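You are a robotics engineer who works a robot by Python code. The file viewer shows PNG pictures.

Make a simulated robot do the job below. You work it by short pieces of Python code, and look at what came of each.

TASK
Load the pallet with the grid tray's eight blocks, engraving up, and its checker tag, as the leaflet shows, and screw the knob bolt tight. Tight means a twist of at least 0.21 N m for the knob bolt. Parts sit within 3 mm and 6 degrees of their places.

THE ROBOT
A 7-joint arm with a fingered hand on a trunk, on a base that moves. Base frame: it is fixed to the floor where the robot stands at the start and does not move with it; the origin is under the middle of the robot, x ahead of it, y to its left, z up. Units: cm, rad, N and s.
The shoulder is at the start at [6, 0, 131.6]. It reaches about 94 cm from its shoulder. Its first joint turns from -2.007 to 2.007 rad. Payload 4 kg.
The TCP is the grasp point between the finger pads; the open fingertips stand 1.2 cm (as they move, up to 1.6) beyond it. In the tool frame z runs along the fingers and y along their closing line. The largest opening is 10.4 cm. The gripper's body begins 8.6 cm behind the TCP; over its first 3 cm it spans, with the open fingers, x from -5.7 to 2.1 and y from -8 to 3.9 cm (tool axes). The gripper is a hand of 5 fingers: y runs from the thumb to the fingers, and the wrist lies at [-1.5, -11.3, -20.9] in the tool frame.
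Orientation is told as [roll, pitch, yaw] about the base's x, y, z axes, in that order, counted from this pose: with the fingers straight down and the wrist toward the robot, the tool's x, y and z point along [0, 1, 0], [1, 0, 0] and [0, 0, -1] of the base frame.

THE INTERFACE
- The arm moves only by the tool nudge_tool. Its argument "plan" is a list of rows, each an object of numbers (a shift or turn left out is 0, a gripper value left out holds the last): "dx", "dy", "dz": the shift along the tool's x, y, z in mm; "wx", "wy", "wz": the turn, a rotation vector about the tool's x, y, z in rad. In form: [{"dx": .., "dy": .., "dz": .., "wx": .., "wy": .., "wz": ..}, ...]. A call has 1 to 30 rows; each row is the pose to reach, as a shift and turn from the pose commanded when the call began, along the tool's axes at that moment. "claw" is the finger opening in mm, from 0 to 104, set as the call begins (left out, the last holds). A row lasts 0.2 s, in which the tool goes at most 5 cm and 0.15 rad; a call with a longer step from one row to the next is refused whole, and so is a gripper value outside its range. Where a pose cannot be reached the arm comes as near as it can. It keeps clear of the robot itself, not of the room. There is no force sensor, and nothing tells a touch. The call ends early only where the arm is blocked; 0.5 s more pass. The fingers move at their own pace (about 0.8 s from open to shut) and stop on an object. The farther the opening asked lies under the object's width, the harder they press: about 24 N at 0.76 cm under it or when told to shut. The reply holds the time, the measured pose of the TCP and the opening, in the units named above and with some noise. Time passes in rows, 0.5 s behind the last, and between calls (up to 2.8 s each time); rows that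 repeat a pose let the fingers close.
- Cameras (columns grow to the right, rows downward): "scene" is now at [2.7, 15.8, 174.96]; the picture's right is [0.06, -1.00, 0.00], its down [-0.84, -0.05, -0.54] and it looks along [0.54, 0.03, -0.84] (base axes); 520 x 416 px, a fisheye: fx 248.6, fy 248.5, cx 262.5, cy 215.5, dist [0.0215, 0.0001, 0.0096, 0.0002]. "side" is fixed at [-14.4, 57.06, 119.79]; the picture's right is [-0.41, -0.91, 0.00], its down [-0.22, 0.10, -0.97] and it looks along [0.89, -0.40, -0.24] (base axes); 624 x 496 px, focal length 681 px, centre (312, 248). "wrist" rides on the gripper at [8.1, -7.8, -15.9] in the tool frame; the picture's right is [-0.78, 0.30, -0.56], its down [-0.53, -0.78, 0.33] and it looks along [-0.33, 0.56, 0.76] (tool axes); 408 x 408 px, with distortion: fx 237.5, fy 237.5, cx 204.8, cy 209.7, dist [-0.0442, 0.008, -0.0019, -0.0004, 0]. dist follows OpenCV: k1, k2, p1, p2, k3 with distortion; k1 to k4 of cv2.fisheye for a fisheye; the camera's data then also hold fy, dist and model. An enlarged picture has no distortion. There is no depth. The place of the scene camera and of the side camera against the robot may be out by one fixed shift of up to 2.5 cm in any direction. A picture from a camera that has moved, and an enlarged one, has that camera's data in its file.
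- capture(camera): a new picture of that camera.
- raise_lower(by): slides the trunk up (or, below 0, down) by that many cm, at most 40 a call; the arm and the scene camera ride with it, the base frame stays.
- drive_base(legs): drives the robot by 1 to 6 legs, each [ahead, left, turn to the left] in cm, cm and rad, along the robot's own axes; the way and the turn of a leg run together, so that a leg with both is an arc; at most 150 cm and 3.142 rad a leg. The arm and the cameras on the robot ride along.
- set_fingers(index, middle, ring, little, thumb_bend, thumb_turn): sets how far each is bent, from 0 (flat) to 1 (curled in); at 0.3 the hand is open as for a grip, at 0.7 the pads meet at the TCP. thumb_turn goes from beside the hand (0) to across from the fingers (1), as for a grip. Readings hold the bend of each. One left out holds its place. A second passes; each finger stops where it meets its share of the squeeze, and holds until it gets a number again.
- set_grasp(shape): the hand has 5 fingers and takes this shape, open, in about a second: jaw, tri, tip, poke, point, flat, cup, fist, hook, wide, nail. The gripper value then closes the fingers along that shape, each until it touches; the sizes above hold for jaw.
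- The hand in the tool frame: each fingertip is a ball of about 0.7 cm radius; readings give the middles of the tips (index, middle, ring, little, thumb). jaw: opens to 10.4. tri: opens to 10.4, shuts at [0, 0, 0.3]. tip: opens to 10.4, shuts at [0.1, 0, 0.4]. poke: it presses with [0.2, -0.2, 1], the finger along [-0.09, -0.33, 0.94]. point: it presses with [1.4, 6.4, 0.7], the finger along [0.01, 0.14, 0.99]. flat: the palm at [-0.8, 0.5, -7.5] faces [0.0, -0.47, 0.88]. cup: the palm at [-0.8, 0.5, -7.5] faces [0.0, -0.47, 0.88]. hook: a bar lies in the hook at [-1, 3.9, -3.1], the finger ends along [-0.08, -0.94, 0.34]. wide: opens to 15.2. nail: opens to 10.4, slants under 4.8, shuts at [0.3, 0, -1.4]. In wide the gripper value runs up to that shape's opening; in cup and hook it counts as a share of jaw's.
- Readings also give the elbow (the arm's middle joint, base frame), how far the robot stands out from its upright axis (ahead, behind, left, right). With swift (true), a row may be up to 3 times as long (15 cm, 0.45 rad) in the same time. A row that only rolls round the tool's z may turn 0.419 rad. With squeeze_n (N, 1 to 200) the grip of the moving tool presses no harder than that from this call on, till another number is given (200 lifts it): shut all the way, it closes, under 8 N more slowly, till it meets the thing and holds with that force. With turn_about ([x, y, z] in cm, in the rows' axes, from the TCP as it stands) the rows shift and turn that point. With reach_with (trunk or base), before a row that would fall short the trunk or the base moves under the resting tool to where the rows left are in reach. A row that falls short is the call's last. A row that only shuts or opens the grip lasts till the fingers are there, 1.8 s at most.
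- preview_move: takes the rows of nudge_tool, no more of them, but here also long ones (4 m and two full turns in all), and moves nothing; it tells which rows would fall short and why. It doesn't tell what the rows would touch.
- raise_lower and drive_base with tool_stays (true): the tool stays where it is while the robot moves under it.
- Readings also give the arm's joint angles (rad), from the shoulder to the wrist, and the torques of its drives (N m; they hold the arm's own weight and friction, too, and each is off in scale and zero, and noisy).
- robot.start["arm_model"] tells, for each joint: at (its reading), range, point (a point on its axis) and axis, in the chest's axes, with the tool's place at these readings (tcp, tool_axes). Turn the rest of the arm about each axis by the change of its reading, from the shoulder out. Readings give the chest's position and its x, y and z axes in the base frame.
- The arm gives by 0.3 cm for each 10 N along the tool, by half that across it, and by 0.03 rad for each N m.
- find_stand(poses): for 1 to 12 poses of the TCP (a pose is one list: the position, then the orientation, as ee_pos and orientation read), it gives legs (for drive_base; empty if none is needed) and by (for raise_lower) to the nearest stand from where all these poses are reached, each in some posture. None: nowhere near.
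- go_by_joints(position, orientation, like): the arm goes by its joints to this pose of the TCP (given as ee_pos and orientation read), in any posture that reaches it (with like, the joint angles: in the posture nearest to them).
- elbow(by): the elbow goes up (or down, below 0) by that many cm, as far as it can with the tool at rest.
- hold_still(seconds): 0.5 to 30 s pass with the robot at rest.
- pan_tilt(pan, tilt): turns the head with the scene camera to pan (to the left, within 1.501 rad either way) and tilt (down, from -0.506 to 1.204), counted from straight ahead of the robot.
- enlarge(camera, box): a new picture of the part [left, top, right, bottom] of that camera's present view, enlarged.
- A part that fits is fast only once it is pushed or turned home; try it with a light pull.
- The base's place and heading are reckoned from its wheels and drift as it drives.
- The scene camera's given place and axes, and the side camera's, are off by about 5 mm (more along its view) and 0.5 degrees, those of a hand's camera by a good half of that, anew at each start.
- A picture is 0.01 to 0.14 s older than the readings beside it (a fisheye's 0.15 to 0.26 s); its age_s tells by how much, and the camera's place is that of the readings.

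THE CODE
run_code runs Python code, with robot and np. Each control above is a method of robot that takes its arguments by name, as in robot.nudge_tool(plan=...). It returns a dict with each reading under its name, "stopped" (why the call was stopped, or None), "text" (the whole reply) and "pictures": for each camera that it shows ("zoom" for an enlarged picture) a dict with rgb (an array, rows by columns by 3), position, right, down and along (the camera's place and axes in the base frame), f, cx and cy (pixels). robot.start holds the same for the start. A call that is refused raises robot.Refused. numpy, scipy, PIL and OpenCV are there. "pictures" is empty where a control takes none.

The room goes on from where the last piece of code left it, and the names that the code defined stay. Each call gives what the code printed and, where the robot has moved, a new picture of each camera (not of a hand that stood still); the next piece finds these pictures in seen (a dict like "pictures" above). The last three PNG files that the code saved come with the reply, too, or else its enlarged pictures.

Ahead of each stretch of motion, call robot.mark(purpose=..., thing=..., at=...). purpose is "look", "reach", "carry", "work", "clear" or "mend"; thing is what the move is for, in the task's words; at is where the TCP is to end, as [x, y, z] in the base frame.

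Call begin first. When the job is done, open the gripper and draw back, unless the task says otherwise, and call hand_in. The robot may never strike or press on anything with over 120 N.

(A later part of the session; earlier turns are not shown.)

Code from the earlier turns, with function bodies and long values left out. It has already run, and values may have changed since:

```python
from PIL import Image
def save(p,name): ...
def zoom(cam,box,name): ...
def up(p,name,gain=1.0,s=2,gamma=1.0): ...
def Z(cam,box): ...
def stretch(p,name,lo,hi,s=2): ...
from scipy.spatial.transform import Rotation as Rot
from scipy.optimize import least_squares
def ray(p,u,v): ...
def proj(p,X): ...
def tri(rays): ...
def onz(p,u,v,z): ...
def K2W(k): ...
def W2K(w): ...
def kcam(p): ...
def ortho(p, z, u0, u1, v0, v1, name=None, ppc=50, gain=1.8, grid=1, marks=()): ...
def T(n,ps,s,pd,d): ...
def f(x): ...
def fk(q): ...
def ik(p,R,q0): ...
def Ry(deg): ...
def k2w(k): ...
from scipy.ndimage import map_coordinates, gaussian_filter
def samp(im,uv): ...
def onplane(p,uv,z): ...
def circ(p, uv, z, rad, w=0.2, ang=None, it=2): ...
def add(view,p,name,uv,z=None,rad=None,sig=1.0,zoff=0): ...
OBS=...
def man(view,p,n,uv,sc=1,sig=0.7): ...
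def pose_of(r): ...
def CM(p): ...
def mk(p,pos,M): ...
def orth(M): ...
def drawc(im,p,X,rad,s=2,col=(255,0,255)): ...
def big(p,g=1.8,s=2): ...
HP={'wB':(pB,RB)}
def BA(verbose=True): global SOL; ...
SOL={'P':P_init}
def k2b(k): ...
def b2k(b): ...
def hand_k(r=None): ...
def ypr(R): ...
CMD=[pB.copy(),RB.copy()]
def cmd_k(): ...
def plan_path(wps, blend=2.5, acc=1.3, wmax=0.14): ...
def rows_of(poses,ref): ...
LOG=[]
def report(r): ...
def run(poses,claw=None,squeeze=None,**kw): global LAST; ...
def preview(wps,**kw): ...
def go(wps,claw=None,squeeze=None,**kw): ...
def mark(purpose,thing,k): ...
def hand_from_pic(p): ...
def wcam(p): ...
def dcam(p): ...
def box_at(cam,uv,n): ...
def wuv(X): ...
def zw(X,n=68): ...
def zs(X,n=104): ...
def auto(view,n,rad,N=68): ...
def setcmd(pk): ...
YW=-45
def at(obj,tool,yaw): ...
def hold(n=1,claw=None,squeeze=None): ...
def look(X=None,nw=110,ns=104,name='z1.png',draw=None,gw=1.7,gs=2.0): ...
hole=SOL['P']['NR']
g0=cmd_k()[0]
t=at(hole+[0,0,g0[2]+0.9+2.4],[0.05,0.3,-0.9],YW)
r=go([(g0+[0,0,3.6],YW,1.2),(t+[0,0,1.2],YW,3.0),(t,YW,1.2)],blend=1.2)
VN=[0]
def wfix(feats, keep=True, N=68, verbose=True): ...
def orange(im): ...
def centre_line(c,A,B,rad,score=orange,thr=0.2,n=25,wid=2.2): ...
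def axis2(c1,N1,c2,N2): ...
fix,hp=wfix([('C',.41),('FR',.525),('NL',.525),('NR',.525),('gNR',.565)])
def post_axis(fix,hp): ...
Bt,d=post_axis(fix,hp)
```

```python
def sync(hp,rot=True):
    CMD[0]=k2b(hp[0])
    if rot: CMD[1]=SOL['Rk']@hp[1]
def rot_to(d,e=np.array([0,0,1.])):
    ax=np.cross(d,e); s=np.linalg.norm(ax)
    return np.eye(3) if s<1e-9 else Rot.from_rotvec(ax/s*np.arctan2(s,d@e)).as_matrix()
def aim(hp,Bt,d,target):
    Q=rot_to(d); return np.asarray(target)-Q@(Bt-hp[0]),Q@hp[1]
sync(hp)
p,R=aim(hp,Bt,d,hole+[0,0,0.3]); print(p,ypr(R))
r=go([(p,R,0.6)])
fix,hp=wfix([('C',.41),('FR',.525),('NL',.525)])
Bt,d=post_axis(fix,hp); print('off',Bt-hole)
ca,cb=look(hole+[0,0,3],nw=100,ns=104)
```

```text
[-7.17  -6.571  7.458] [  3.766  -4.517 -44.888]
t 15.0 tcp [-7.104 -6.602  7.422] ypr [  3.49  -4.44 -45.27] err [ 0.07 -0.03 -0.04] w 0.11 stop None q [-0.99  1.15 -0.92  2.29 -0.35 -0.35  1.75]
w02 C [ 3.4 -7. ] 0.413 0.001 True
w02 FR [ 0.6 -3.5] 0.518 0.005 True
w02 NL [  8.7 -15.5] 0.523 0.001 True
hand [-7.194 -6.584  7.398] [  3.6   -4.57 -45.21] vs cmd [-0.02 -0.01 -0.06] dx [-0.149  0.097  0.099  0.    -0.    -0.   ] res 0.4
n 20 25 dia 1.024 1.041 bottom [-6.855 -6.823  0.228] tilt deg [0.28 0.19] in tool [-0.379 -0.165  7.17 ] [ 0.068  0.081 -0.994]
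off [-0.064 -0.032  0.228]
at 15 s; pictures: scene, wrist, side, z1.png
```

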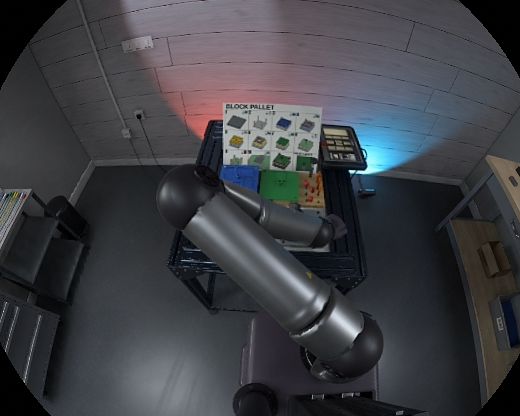

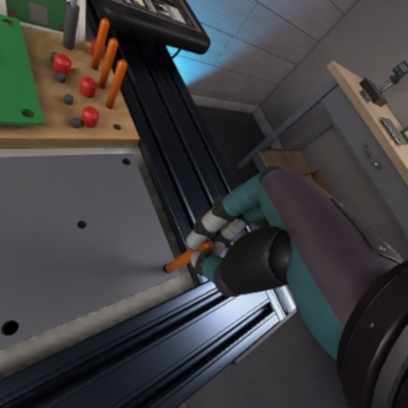

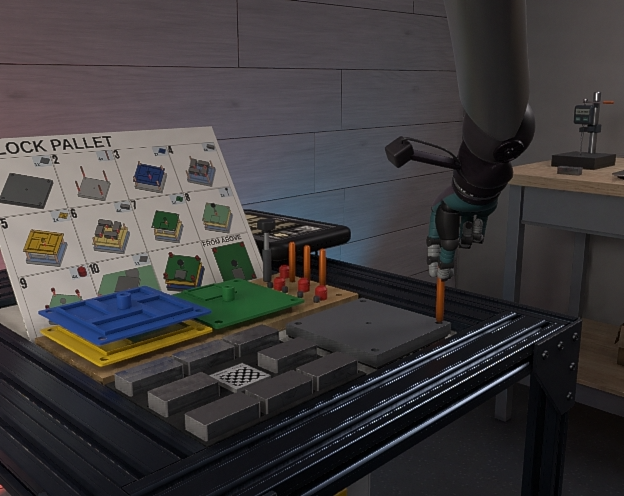

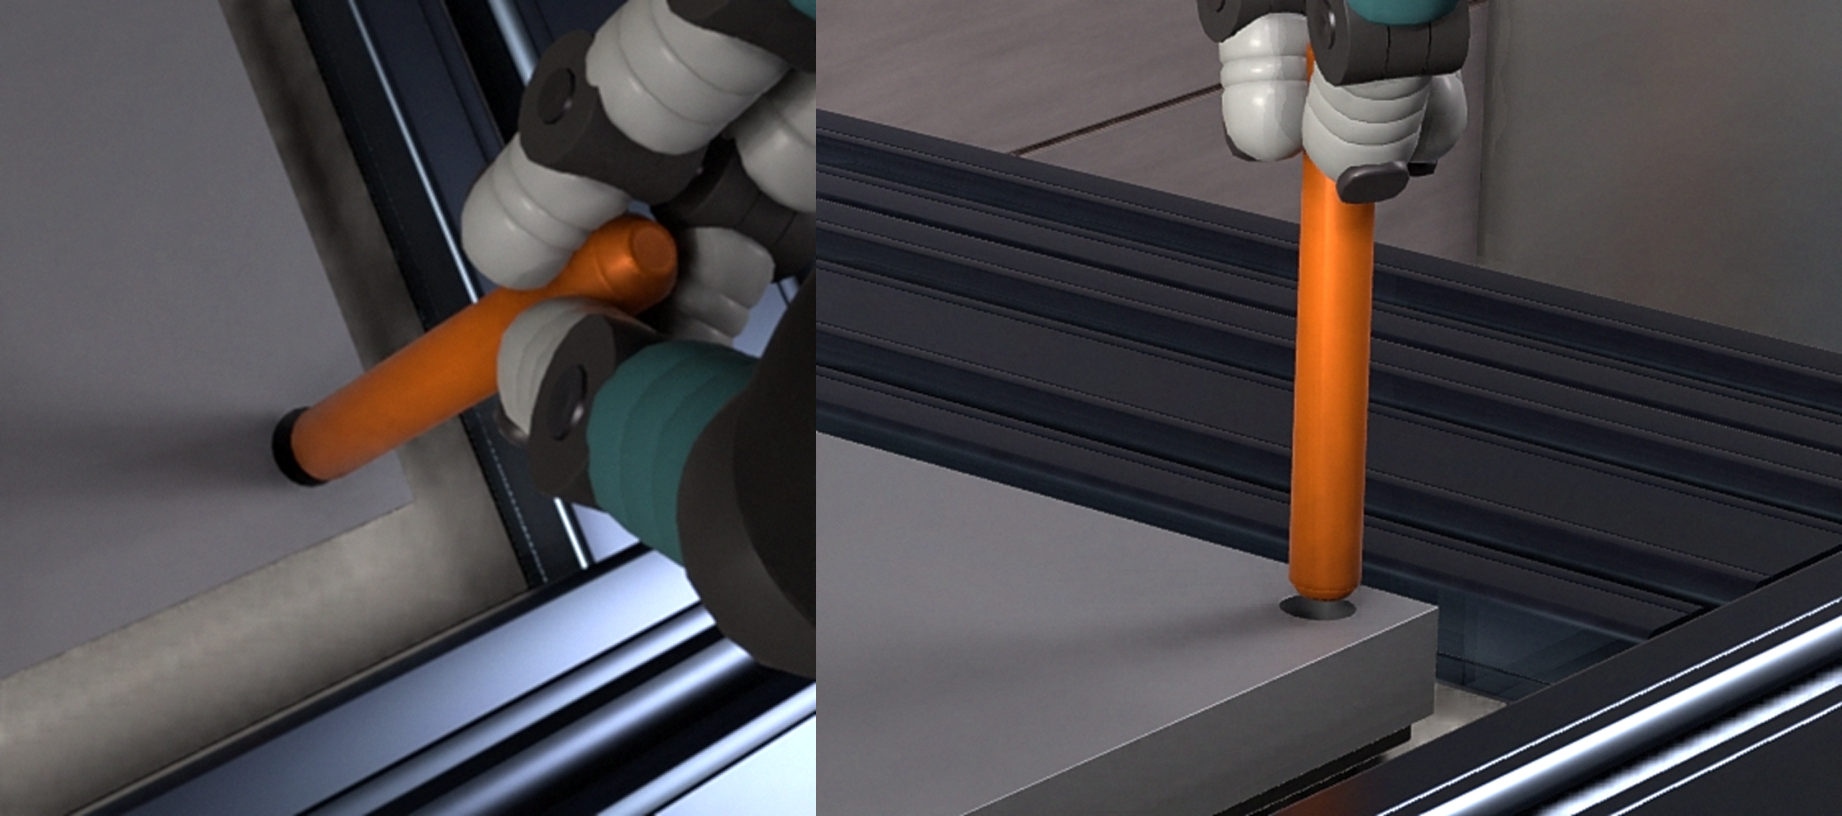

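```python
pc,Rc=cmd_k(); dl=hole-Bt
r=go([(pc+[dl[0],dl[1],-0.15],None,0.3),(pc+[dl[0],dl[1],dl[2]-1.5],None,0.4)],blend=0); print(r['fingertips'],r['joint torques'])
fix,hp2=wfix([('C',.41),('FR',.525),('NL',.525)],keep=False)
def post_top(fix,hp,L=1.0):
    a,R=hp; cw=fix(zw(a,68)); return cw
cw=post_top(fix,hp2)
Bq,d2_=post_axis(fix,(hp2[0]+[0,0,0.8],hp2[1]))
ca,cb=look(hole+[0,0,3],nw=100,ns=104)
```

```text
t 16.4 tcp [-7.045 -6.698  5.742] ypr [  3.49  -4.55 -45.27] err [ 0.06 -0.16  0.01] w 0.11 stop None q [-0.99  1.22 -0.9   2.27 -0.34 -0.37  1.79]
[[0.99, 0.7, 0.43], [-0.85, 0.4, 0.22], [-2.61, -0.4, -6.48], [-3.69, -0.62, -6.98], [-0.01, -0.58, 0.18]] [0.21, -12.74, -6.14, 0.98, 0.4, 0.04, 0.06]
w03 C [-10.   -0.8] 0.413 0.001 True
w03 FR [-8.3  0. ] 0.518 0.005 True
w03 NL [-11.9  -1.2] 0.524 0.003 True
hand [-7.064 -6.624  5.865] [  3.55  -4.65 -45.24] vs cmd [ 0.04 -0.09  0.14] dx [-0.08  -0.103  0.089 -0.    -0.001 -0.   ] res 0.2
n 23 21 dia 1.018 1.041 bottom [-6.693 -6.849  5.128] tilt deg [ 0.65 -0.3 ] in tool [0.008 0.295 1.569] [ 0.066  0.093 -0.994]
at 16 s; pictures: scene, wrist, side, z1.png
```

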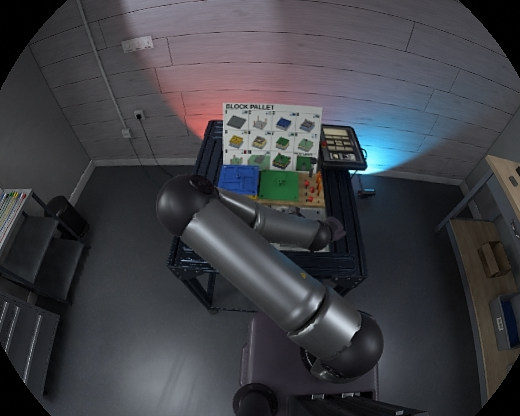

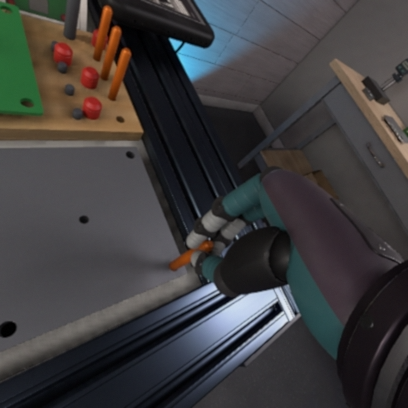

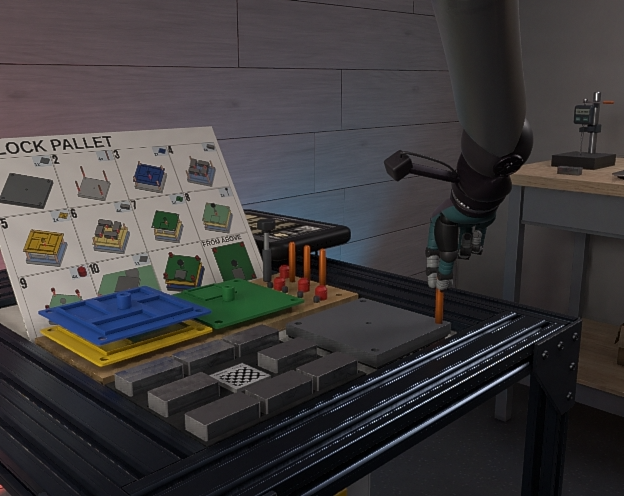

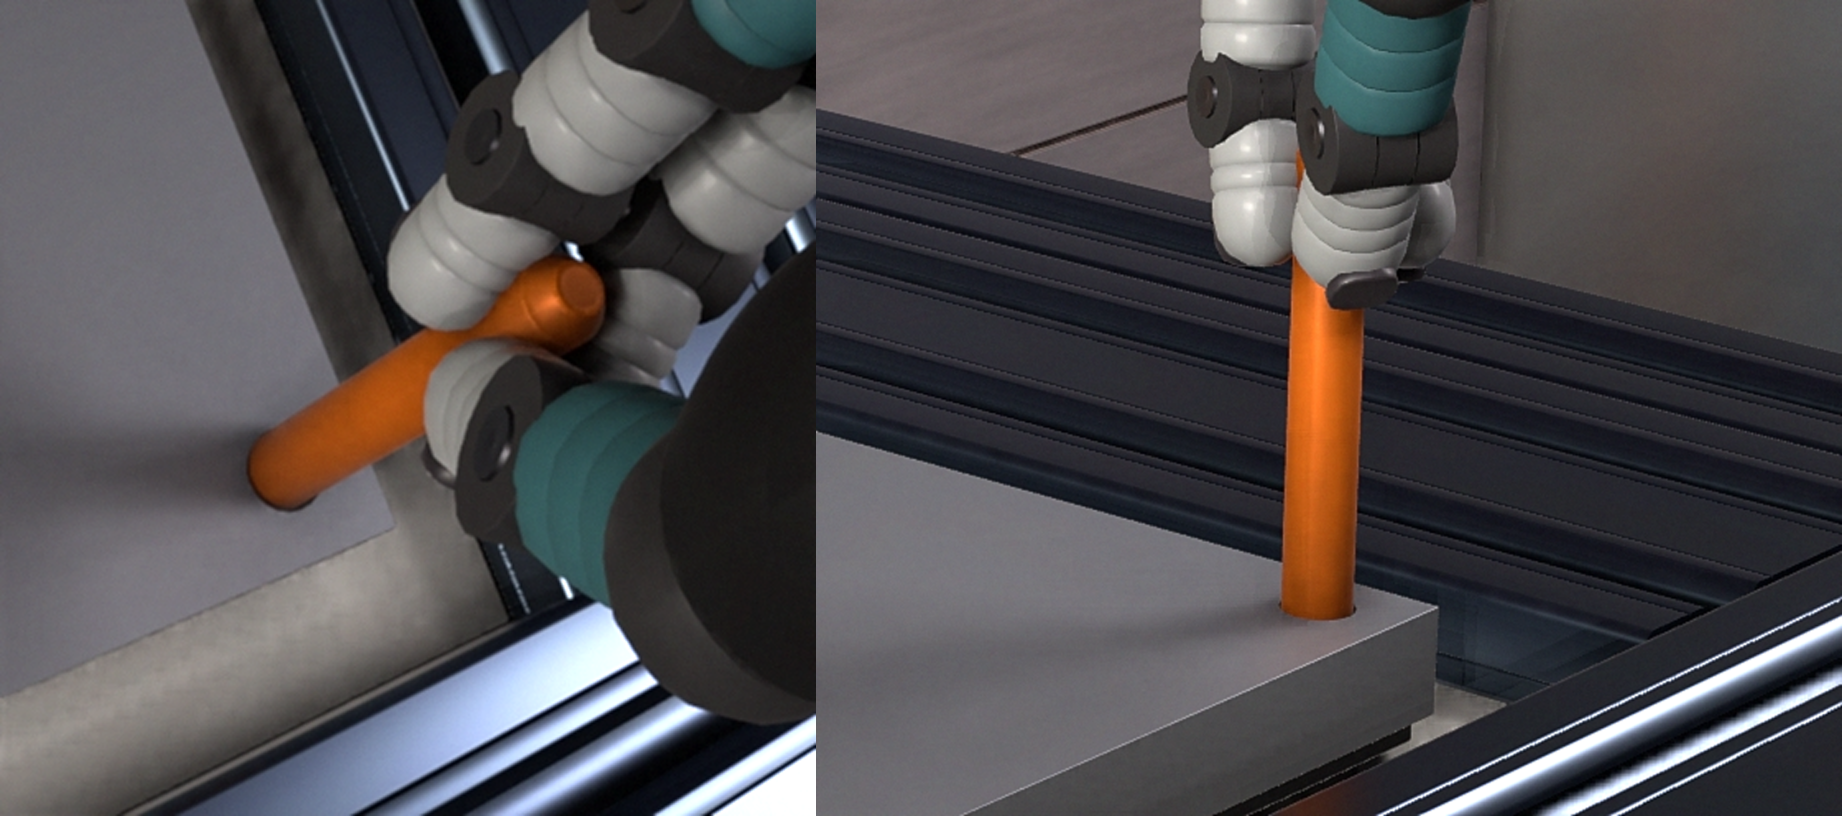

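```python
def top_of(fix,hp,X,d):
    # top flat of the post, seen by the wrist camera: height along the measured axis
    a,R=hp; c=fix(zw(a,68)); return c
c_before=cw
pc,Rc=cmd_k()
r=go([(pc+[-0.03,0.04,-0.35],None,0.3)],blend=0); print(r['fingertips'],r['joint torques'])
fix,hp3=wfix([('C',.41),('FR',.525),('NL',.525)],keep=False)
c_after=fix(zw(hp3[0],68))
ims=[]
for c in (c_before,c_after):
    im=big(c,1.8)
    for z in (6.4,6.6,6.8,7.0): drawc(im,c,hole+[0.1,-0.05,z],0.02)
    ims.append(im)
Image.fromarray(np.hstack(ims)).save('z1.png')
```

```text
t 17.4 tcp [-7.092 -6.542  5.632] ypr [  3.49  -4.55 -45.27] err [ 0.04 -0.04  0.25] w 0.03 stop None q [-0.99  1.23 -0.9   2.27 -0.33 -0.38  1.79]
[[0.9, 0.56, 0.44], [-0.93, 0.12, 0.19], [-2.61, -0.4, -6.48], [-3.69, -0.62, -6.98], [-0.01, -0.6, 0.1]] [0.48, -12.02, -7.25, 1.12, 0.49, 0.48, 0.06]
w04 C [-5.1 -0.3] 0.412 0.002 True
w04 FR [-6.3  1. ] 0.517 0.005 True
w04 NL [-2.4 -2.9] 0.523 0.002 True
hand [-7.159 -6.561  5.588] [  3.63  -4.59 -45.23] vs cmd [-0.02 -0.06  0.21] dx [-0.083 -0.023  0.12  -0.    -0.001 -0.002] res 0.4
at 17 s; pictures: scene, wrist, side, z1.png
```

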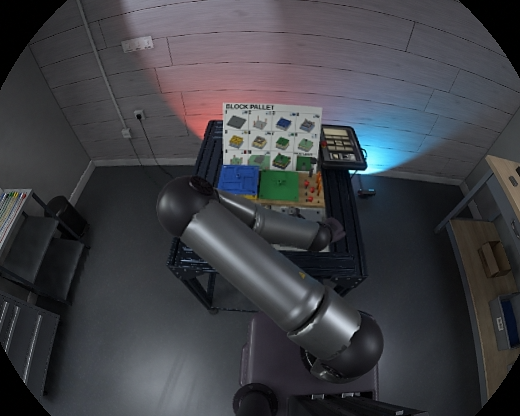

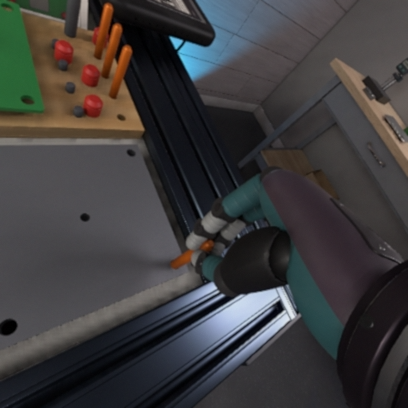

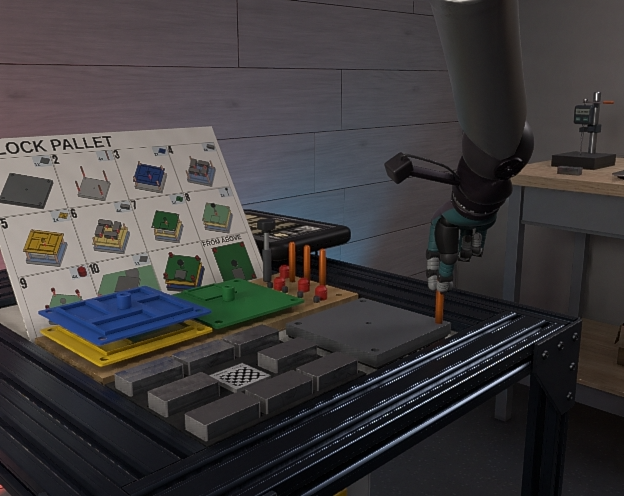

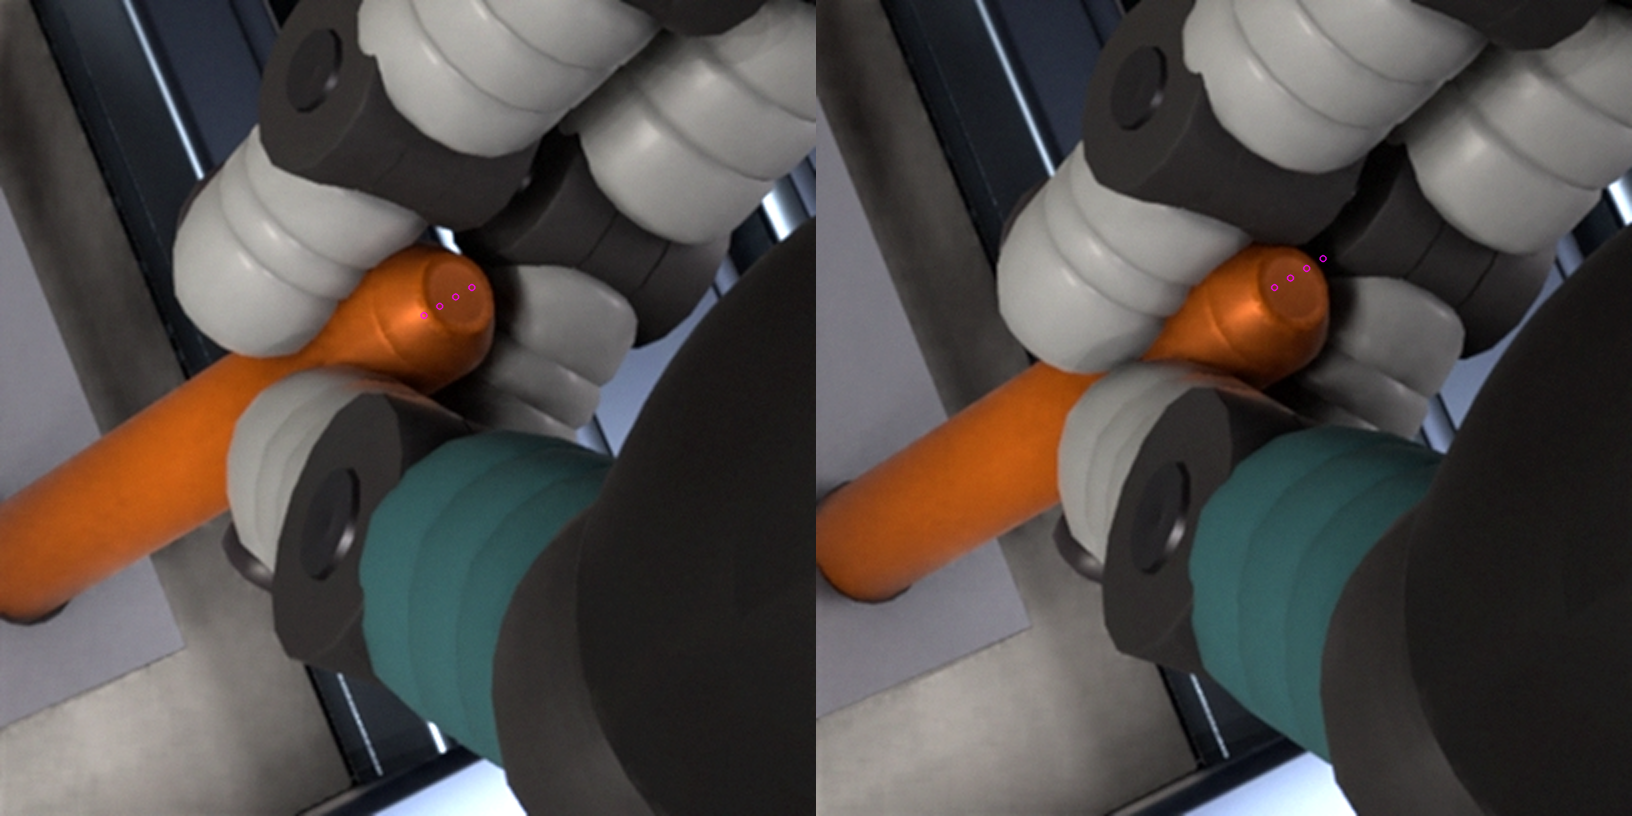

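```python
def post_state(fix,hp,hole):
    a,R=hp
    cw=fix(zw(hole+[0,0,3.5],80)); cs=dcam(zs(hole+[0,0,3],104))
    N1,n1,_=centre_line(cw,hole+[0,0,0.8],hole+[0,0,3.0],0.51,thr=0.15)
    N2,n2,_=centre_line(cs,hole+[0,0,0.5],hole+[0,0,4.0],0.51)
    X,d=axis2(cw,N1,cs,N2); print('foot',X-hole,'tilt',np.degrees(d[:2]).round(2)); return X,d
X,d=post_state(fix,hp3,hole)
def on_axis(c,uv,X,d):
    P,e=tri([ray(c,*uv),(X,d)]); return P,e
print(on_axis(c_after,((1290-816)/2,283/2),X,d))
print(on_axis(c_before,(455/2,289/2),np.array([-6.693,-6.849,5.128]),d2_))
for l in LOG[-5:]: print(l[2]['joint torques'])
```

```text
foot [0.    0.013 0.   ] tilt [ 0.36 -0.39]
(array([-6.736, -6.822,  6.601]), [0.014446094834016614, 0.014446094834017686])
(array([-6.657, -6.855,  6.814]), [0.016787113800571598, 0.016787113800569832])
[-0.02, -19.3, -5.0, -2.98, -0.27, 0.06, 0.06]
[-0.41, -12.51, -5.47, -0.25, 0.22, 0.2, 0.12]
[-0.49, -12.82, -6.55, 1.35, 0.32, -0.02, 0.11]
[0.21, -12.74, -6.14, 0.98, 0.4, 0.04, 0.06]
[0.48, -12.02, -7.25, 1.12, 0.49, 0.48, 0.06]
at 17 s; pictures: 144_zoom.png, 145_zoom.png
```

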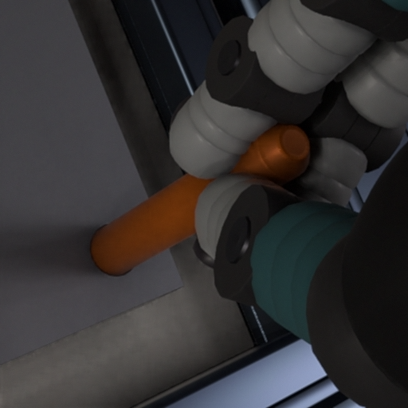

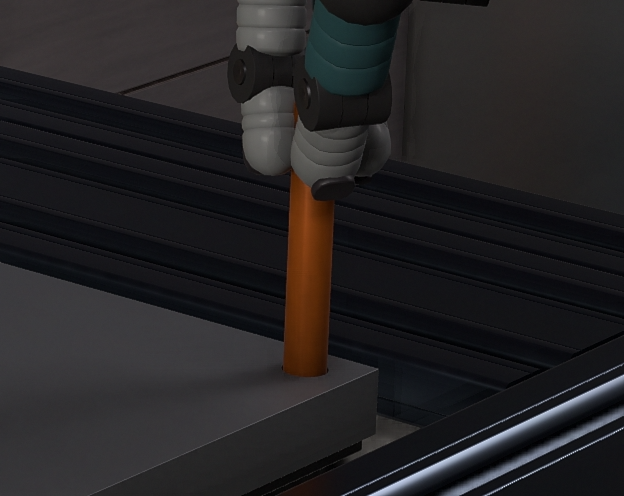

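```python
pc,Rc=cmd_k()
r=go([(pc+[0,0,-0.3],None,0.3)],blend=0); print(r['fingertips'],r['joint torques'])
fix,hp3=wfix([('C',.41),('FR',.525),('NL',.525)],keep=False,verbose=False)
X,d=post_state(fix,hp3,hole)
c_after=fix(zw(hp3[0],68))
im=big(c_after,1.8)
for z in (6.2,6.4,6.6,6.8): drawc(im,c_after,X+d*z,0.02)
Image.fromarray(im).save('z1.png')
```

```text
t 17.9 tcp [-7.191 -6.547  5.402] ypr [  3.49  -4.44 -45.27] err [-0.05 -0.05  0.32] w 0.0 stop None q [-0.99  1.24 -0.9   2.26 -0.32 -0.38  1.79]
[[0.94, 0.14, 0.16], [-0.9, -0.01, 0.1], [-2.61, -0.4, -6.48], [-3.69, -0.62, -6.98], [-0.03, -0.31, 0.16]] [0.06, -11.93, -5.9, 0.23, 0.44, 0.13, 0.16]
hand [-7.341 -6.383  5.422] [  3.45  -4.55 -45.61] vs cmd [-0.2   0.12  0.34] dx [-0.041  0.207  0.103  0.001 -0.    -0.007] res 0.7
foot [0.006 0.014 0.   ] tilt [ 0.15 -0.24]
at 18 s; pictures: scene, wrist, side, z1.png
```

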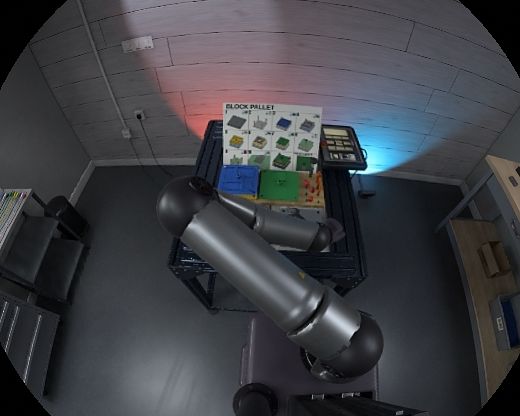

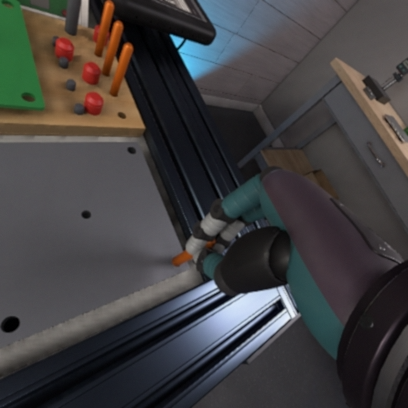

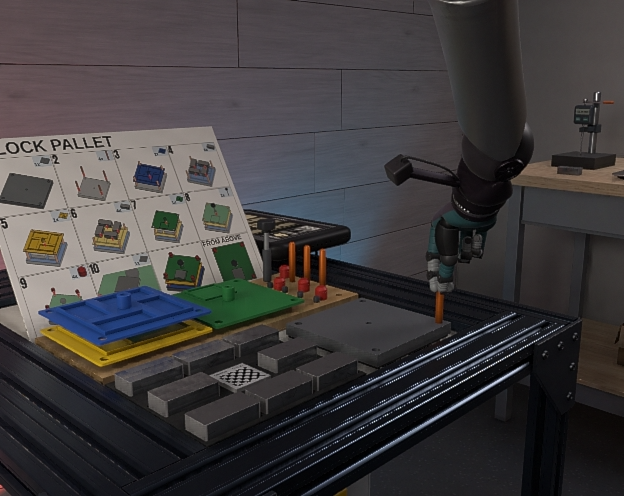

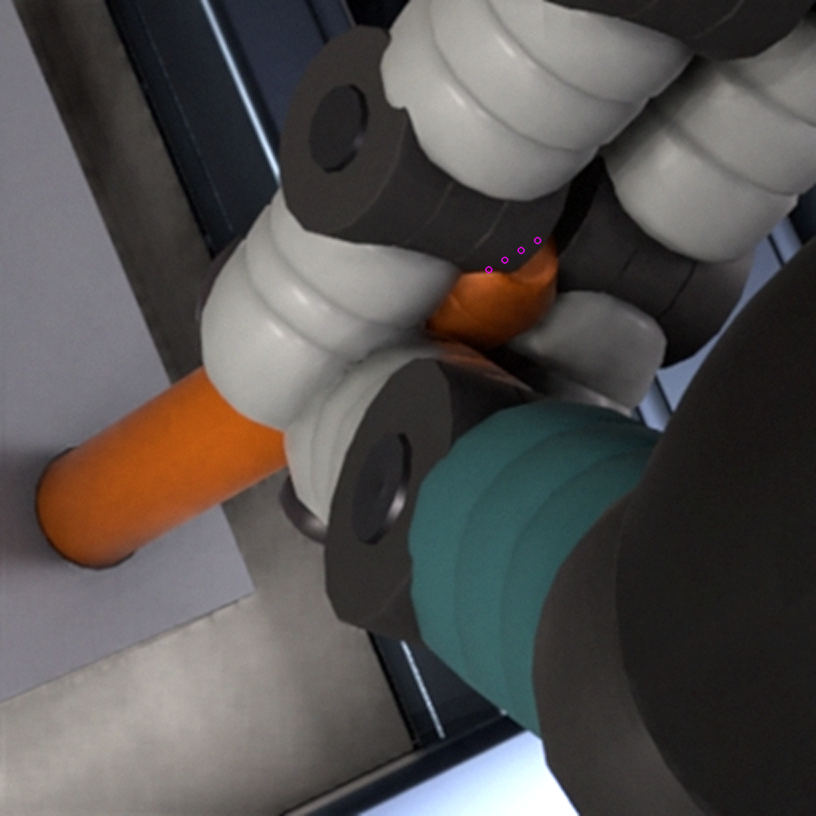

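```python
import inspect
_src_BA=None
def reBA():
    pk,Rk_=cmd_k(); BA(False); CMD[0]=k2b(pk); CMD[1]=SOL['Rk']@Rk_
def release_go(wps,claw,**kw):
    return run([(CMD[0].copy(),CMD[1].copy())]+plan_path(wps,**kw),claw)
p3=SOL['P']['p3'].copy(); g=at(p3,[0.03,0.25,-0.9],YW)
pc,Rc=cmd_k()
mark('clear','first post',pc+[0,0,4])
r=release_go([(pc+[0,0,3.6],None,1.5)],26)
mark('reach','second post',g)
r=go([(pc+[3,0,4.3],None,3),(g+[0,0,4],YW,3.5),(g,YW,1.2)],blend=1.5,claw=24)
fix,hp=wfix([('FR',.52),('FL',.525),('gNR',.565)])
ca,cb=look()
```

```text
t 20.0 tcp [-7.101 -6.624  8.692] ypr [  3.49  -4.55 -45.27] err [ 0.04 -0.13  0.01] w 2.64 stop None q [-1.    1.1  -0.94  2.3  -0.39 -0.32  1.75]
t 22.9 tcp [15.71  -7.563  5.302] ypr [ -0.18  -0.03 -45.22] err [ 0.07 -0.26 -0.16] w 2.4 stop None q [-0.29  1.1  -0.38  1.43 -0.64  0.31  1.55]
w06 FR [ 2.  -1.5] 0.359 0.063 False
w06 gNR [-16.3  -3.8] 0.555 0.012 True
hand [15.579 -7.599  5.344] [ -0.21  -0.05 -45.06] vs cmd [-0.07 -0.3  -0.12] dx [-0.113 -0.146  0.033 -0.     0.     0.001] res 0.1
at 23 s; pictures: scene, wrist, side, z1.png
```

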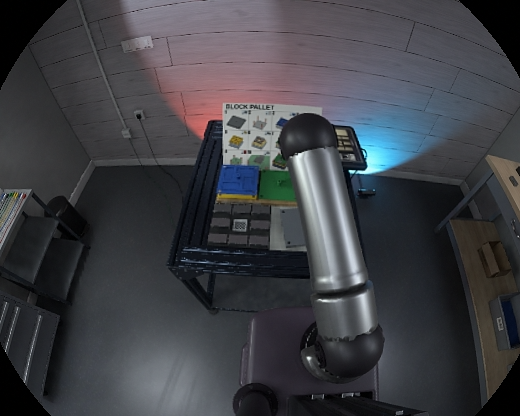

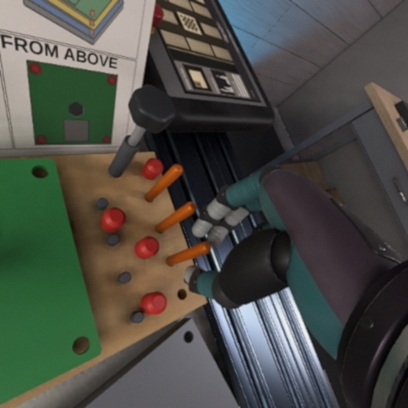

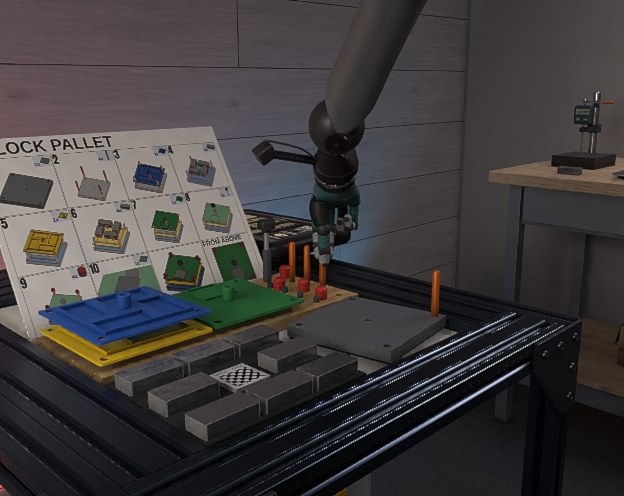

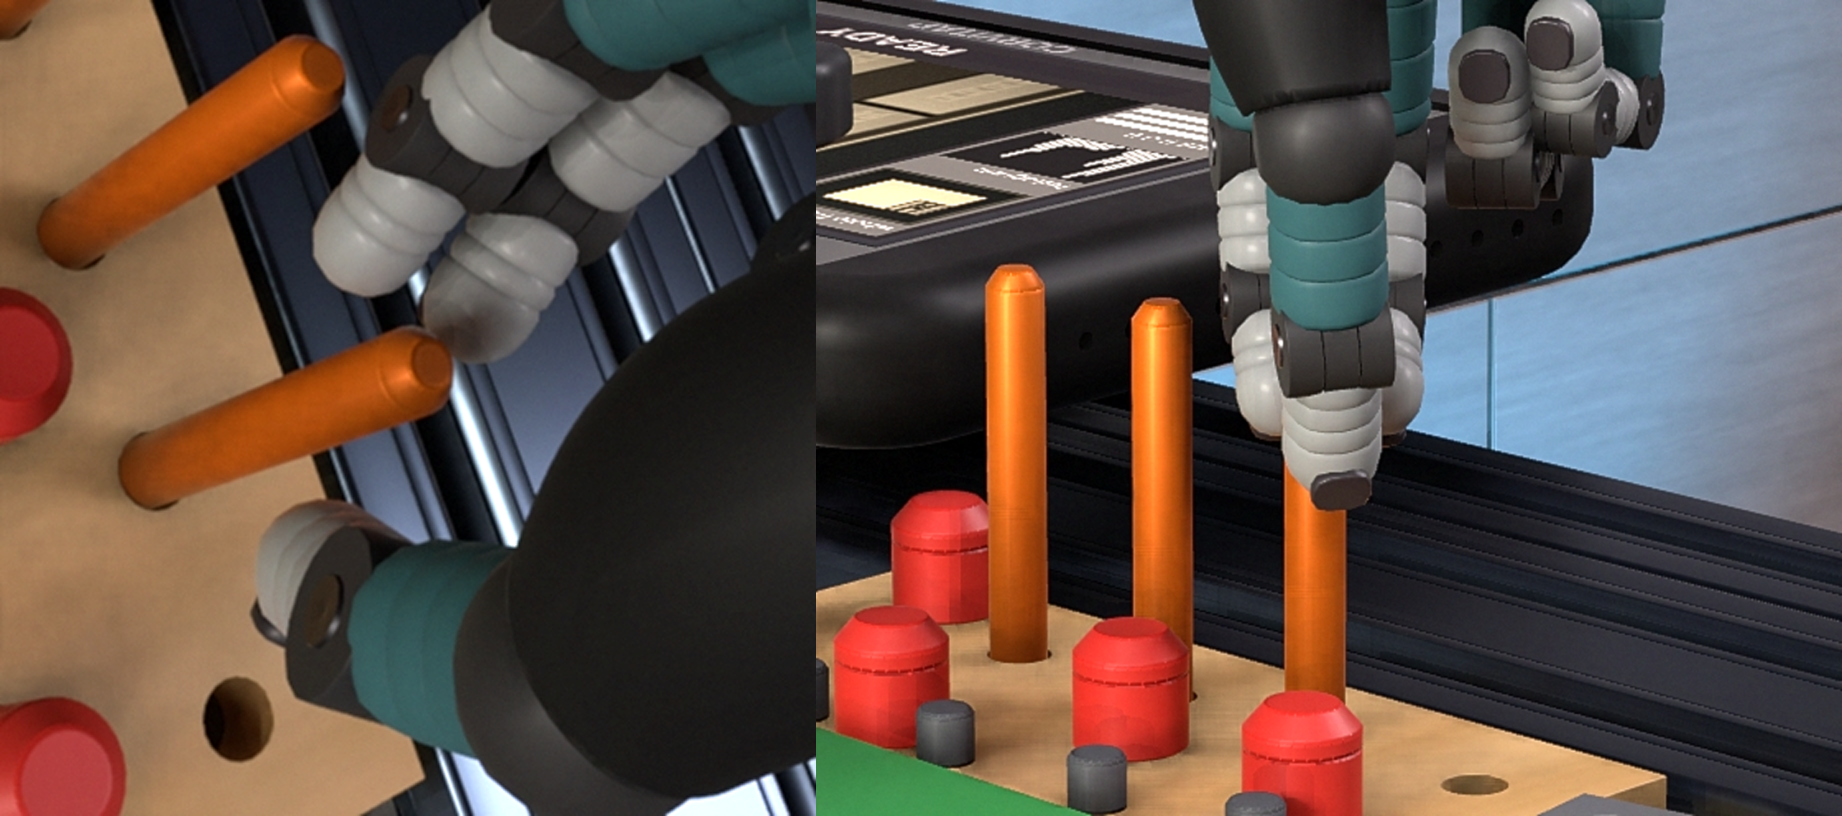

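```python
e1=Z('side',[275,255,465,385]); up(e1,'z1.png',2,2)
ortho(dcam(e1),0,-13,13,-13,13,'z2.png',ppc=38,gain=2.2)
e2=Z('wrist',[40,260,260,408-1]); up(e2,'z3.png',1.6,2)
```

```text
at 23 s; pictures: z1.png, z2.png, z3.png
```

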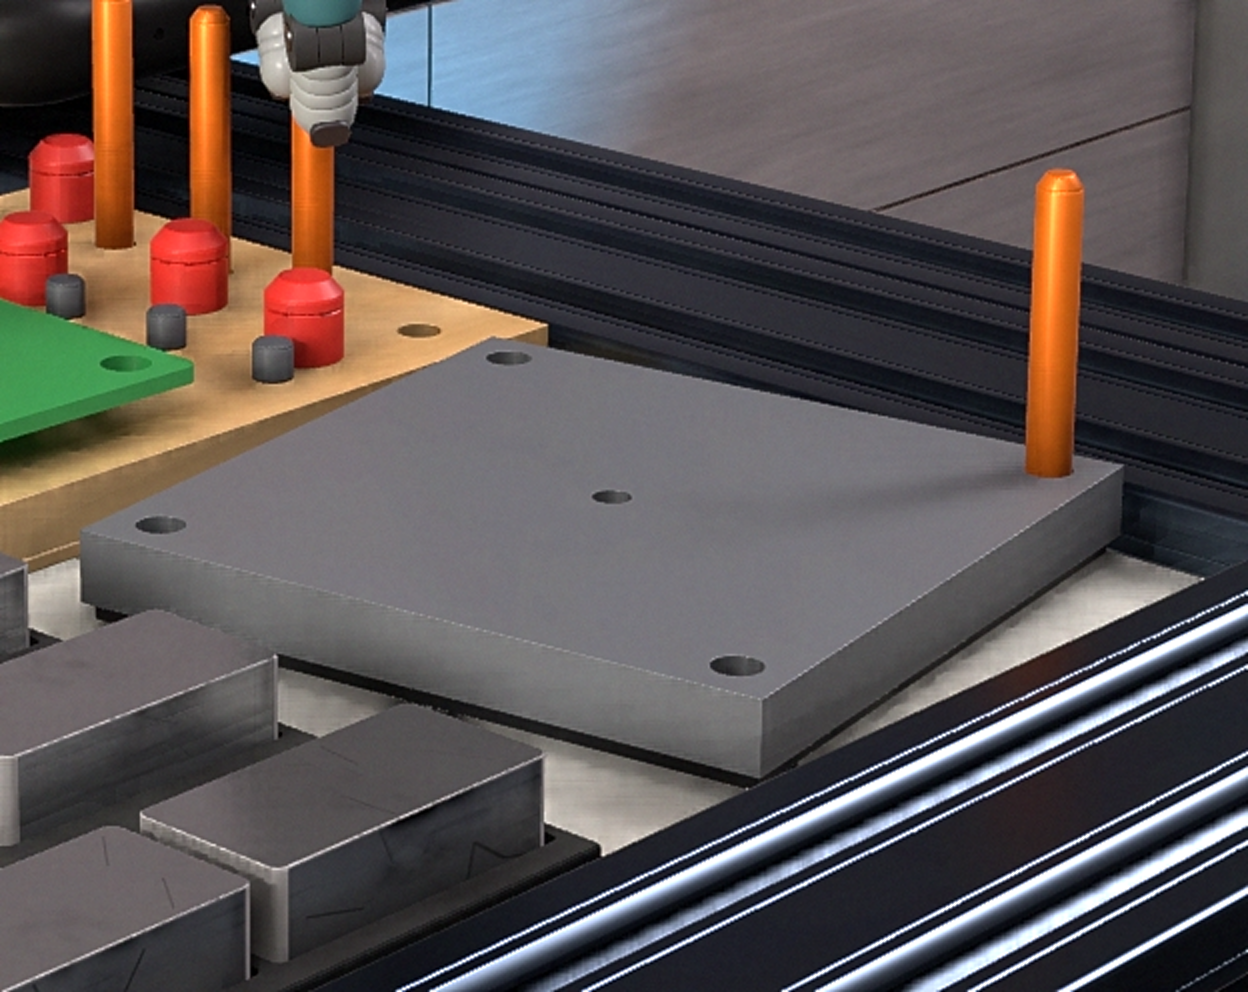

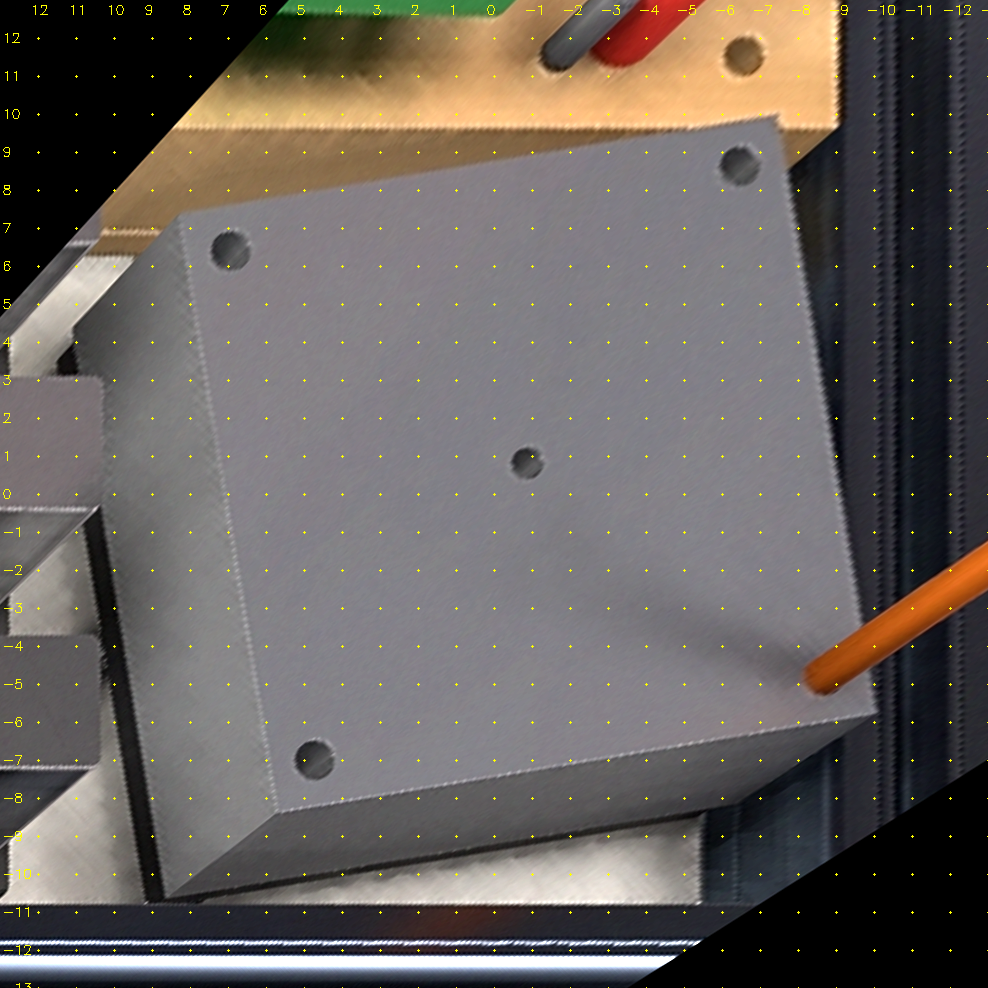

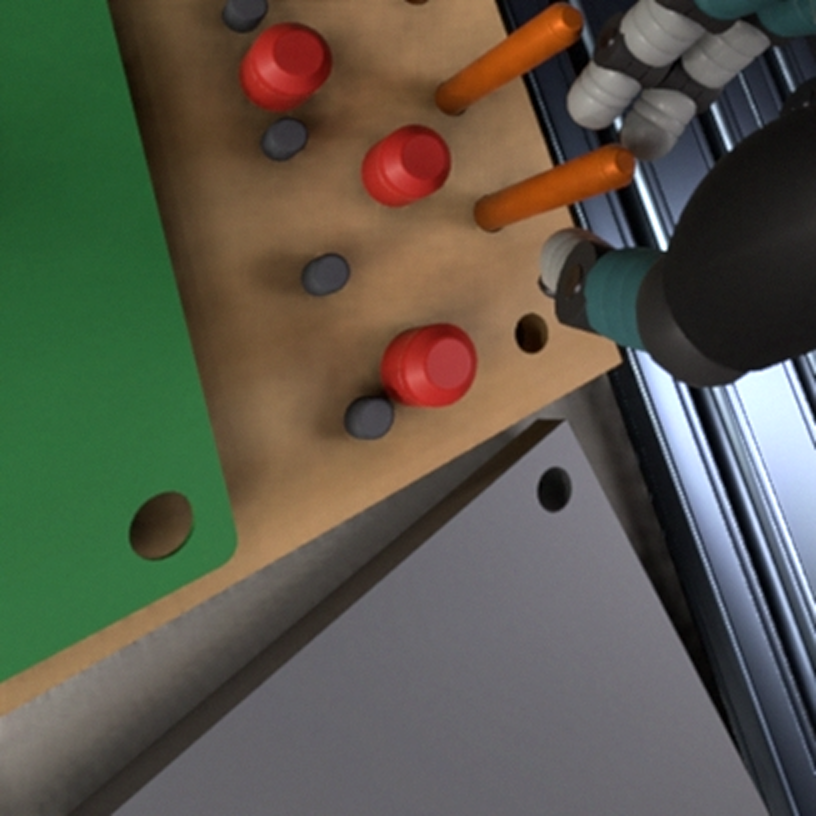

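```python
h=SOL['h']
LOC={'FL':(h,h),'FR':(h,-h),'NR':(-h,-h),'NL':(-h,h),'C':(0,0)}
BASE=np.array([0.8,-0.85,np.radians(9.5)])
def bpt(l,z=0,B=None):
    B=BASE if B is None else B
    l=LOC[l] if isinstance(l,str) else l
    c,s=np.cos(B[2]),np.sin(B[2]); return np.array([B[0]+c*l[0]-s*l[1],B[1]+s*l[0]+c*l[1],z])
def base_from_side(names):
    global BASE
    got=[]
    for n in names:
        X=bpt(n); c=dcam(zs(X)); rad=.41 if n=='C' else .52
        u,r_,e=circ(c,proj(c,X),0,rad,w=0.35,it=3); print(n,onplane(c,u,0),round(r_,3),round(e,3))
        if e<0.02 and abs(r_-rad)<0.04: got.append((c,n,u))
    s=least_squares(lambda x:np.concatenate([proj(c,bpt(n,0,x))-u for c,n,u in got]),BASE); BASE=s.x
    print('base',BASE[:2],np.degrees(BASE[2]).round(2),'res',s.fun.round(1))
base_from_side(['FL','FR','NL','C'])
sync(hp,rot=False)
g=at(p3,[0.05,0.2,-0.95],YW)
go([(g,YW,0.3)])
r=hold(1,claw=0,squeeze=8); print(r['fingertips'])
ca,cb=look()
```

```text
FL [6.399 6.926 0.   ] 0.519 0.005
FR [ 8.622 -6.471 -0.   ] 0.517 0.011
NL [-7.01   4.714  0.   ] 0.521 0.006
C [ 0.802 -0.881  0.   ] 0.412 0.007
base [ 0.805 -0.88 ] 9.42 res [-0.   0.1  0.1  0.1  0.  -0.1 -0.1 -0. ]
t 23.6 tcp [15.793 -7.316  5.422] ypr [ -0.23  -0.14 -45.22] err [0.13 0.03 0.01] w 2.4 stop None q [-0.3   1.1  -0.38  1.42 -0.64  0.31  1.54]
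t 25.1 tcp [15.788 -7.272  5.412] ypr [ -0.23  -0.14 -45.22] err [0.12 0.08 0.  ] w 0.14 stop None q [-0.3   1.1  -0.38  1.42 -0.64  0.31  1.55]
[[0.97, 0.8, 0.4], [-0.92, 0.41, 0.28], [-2.52, -0.68, -5.87], [-3.57, -0.81, -6.47], [-0.02, -0.88, 0.22]]
at 25 s; pictures: scene, wrist, side, z1.png
```

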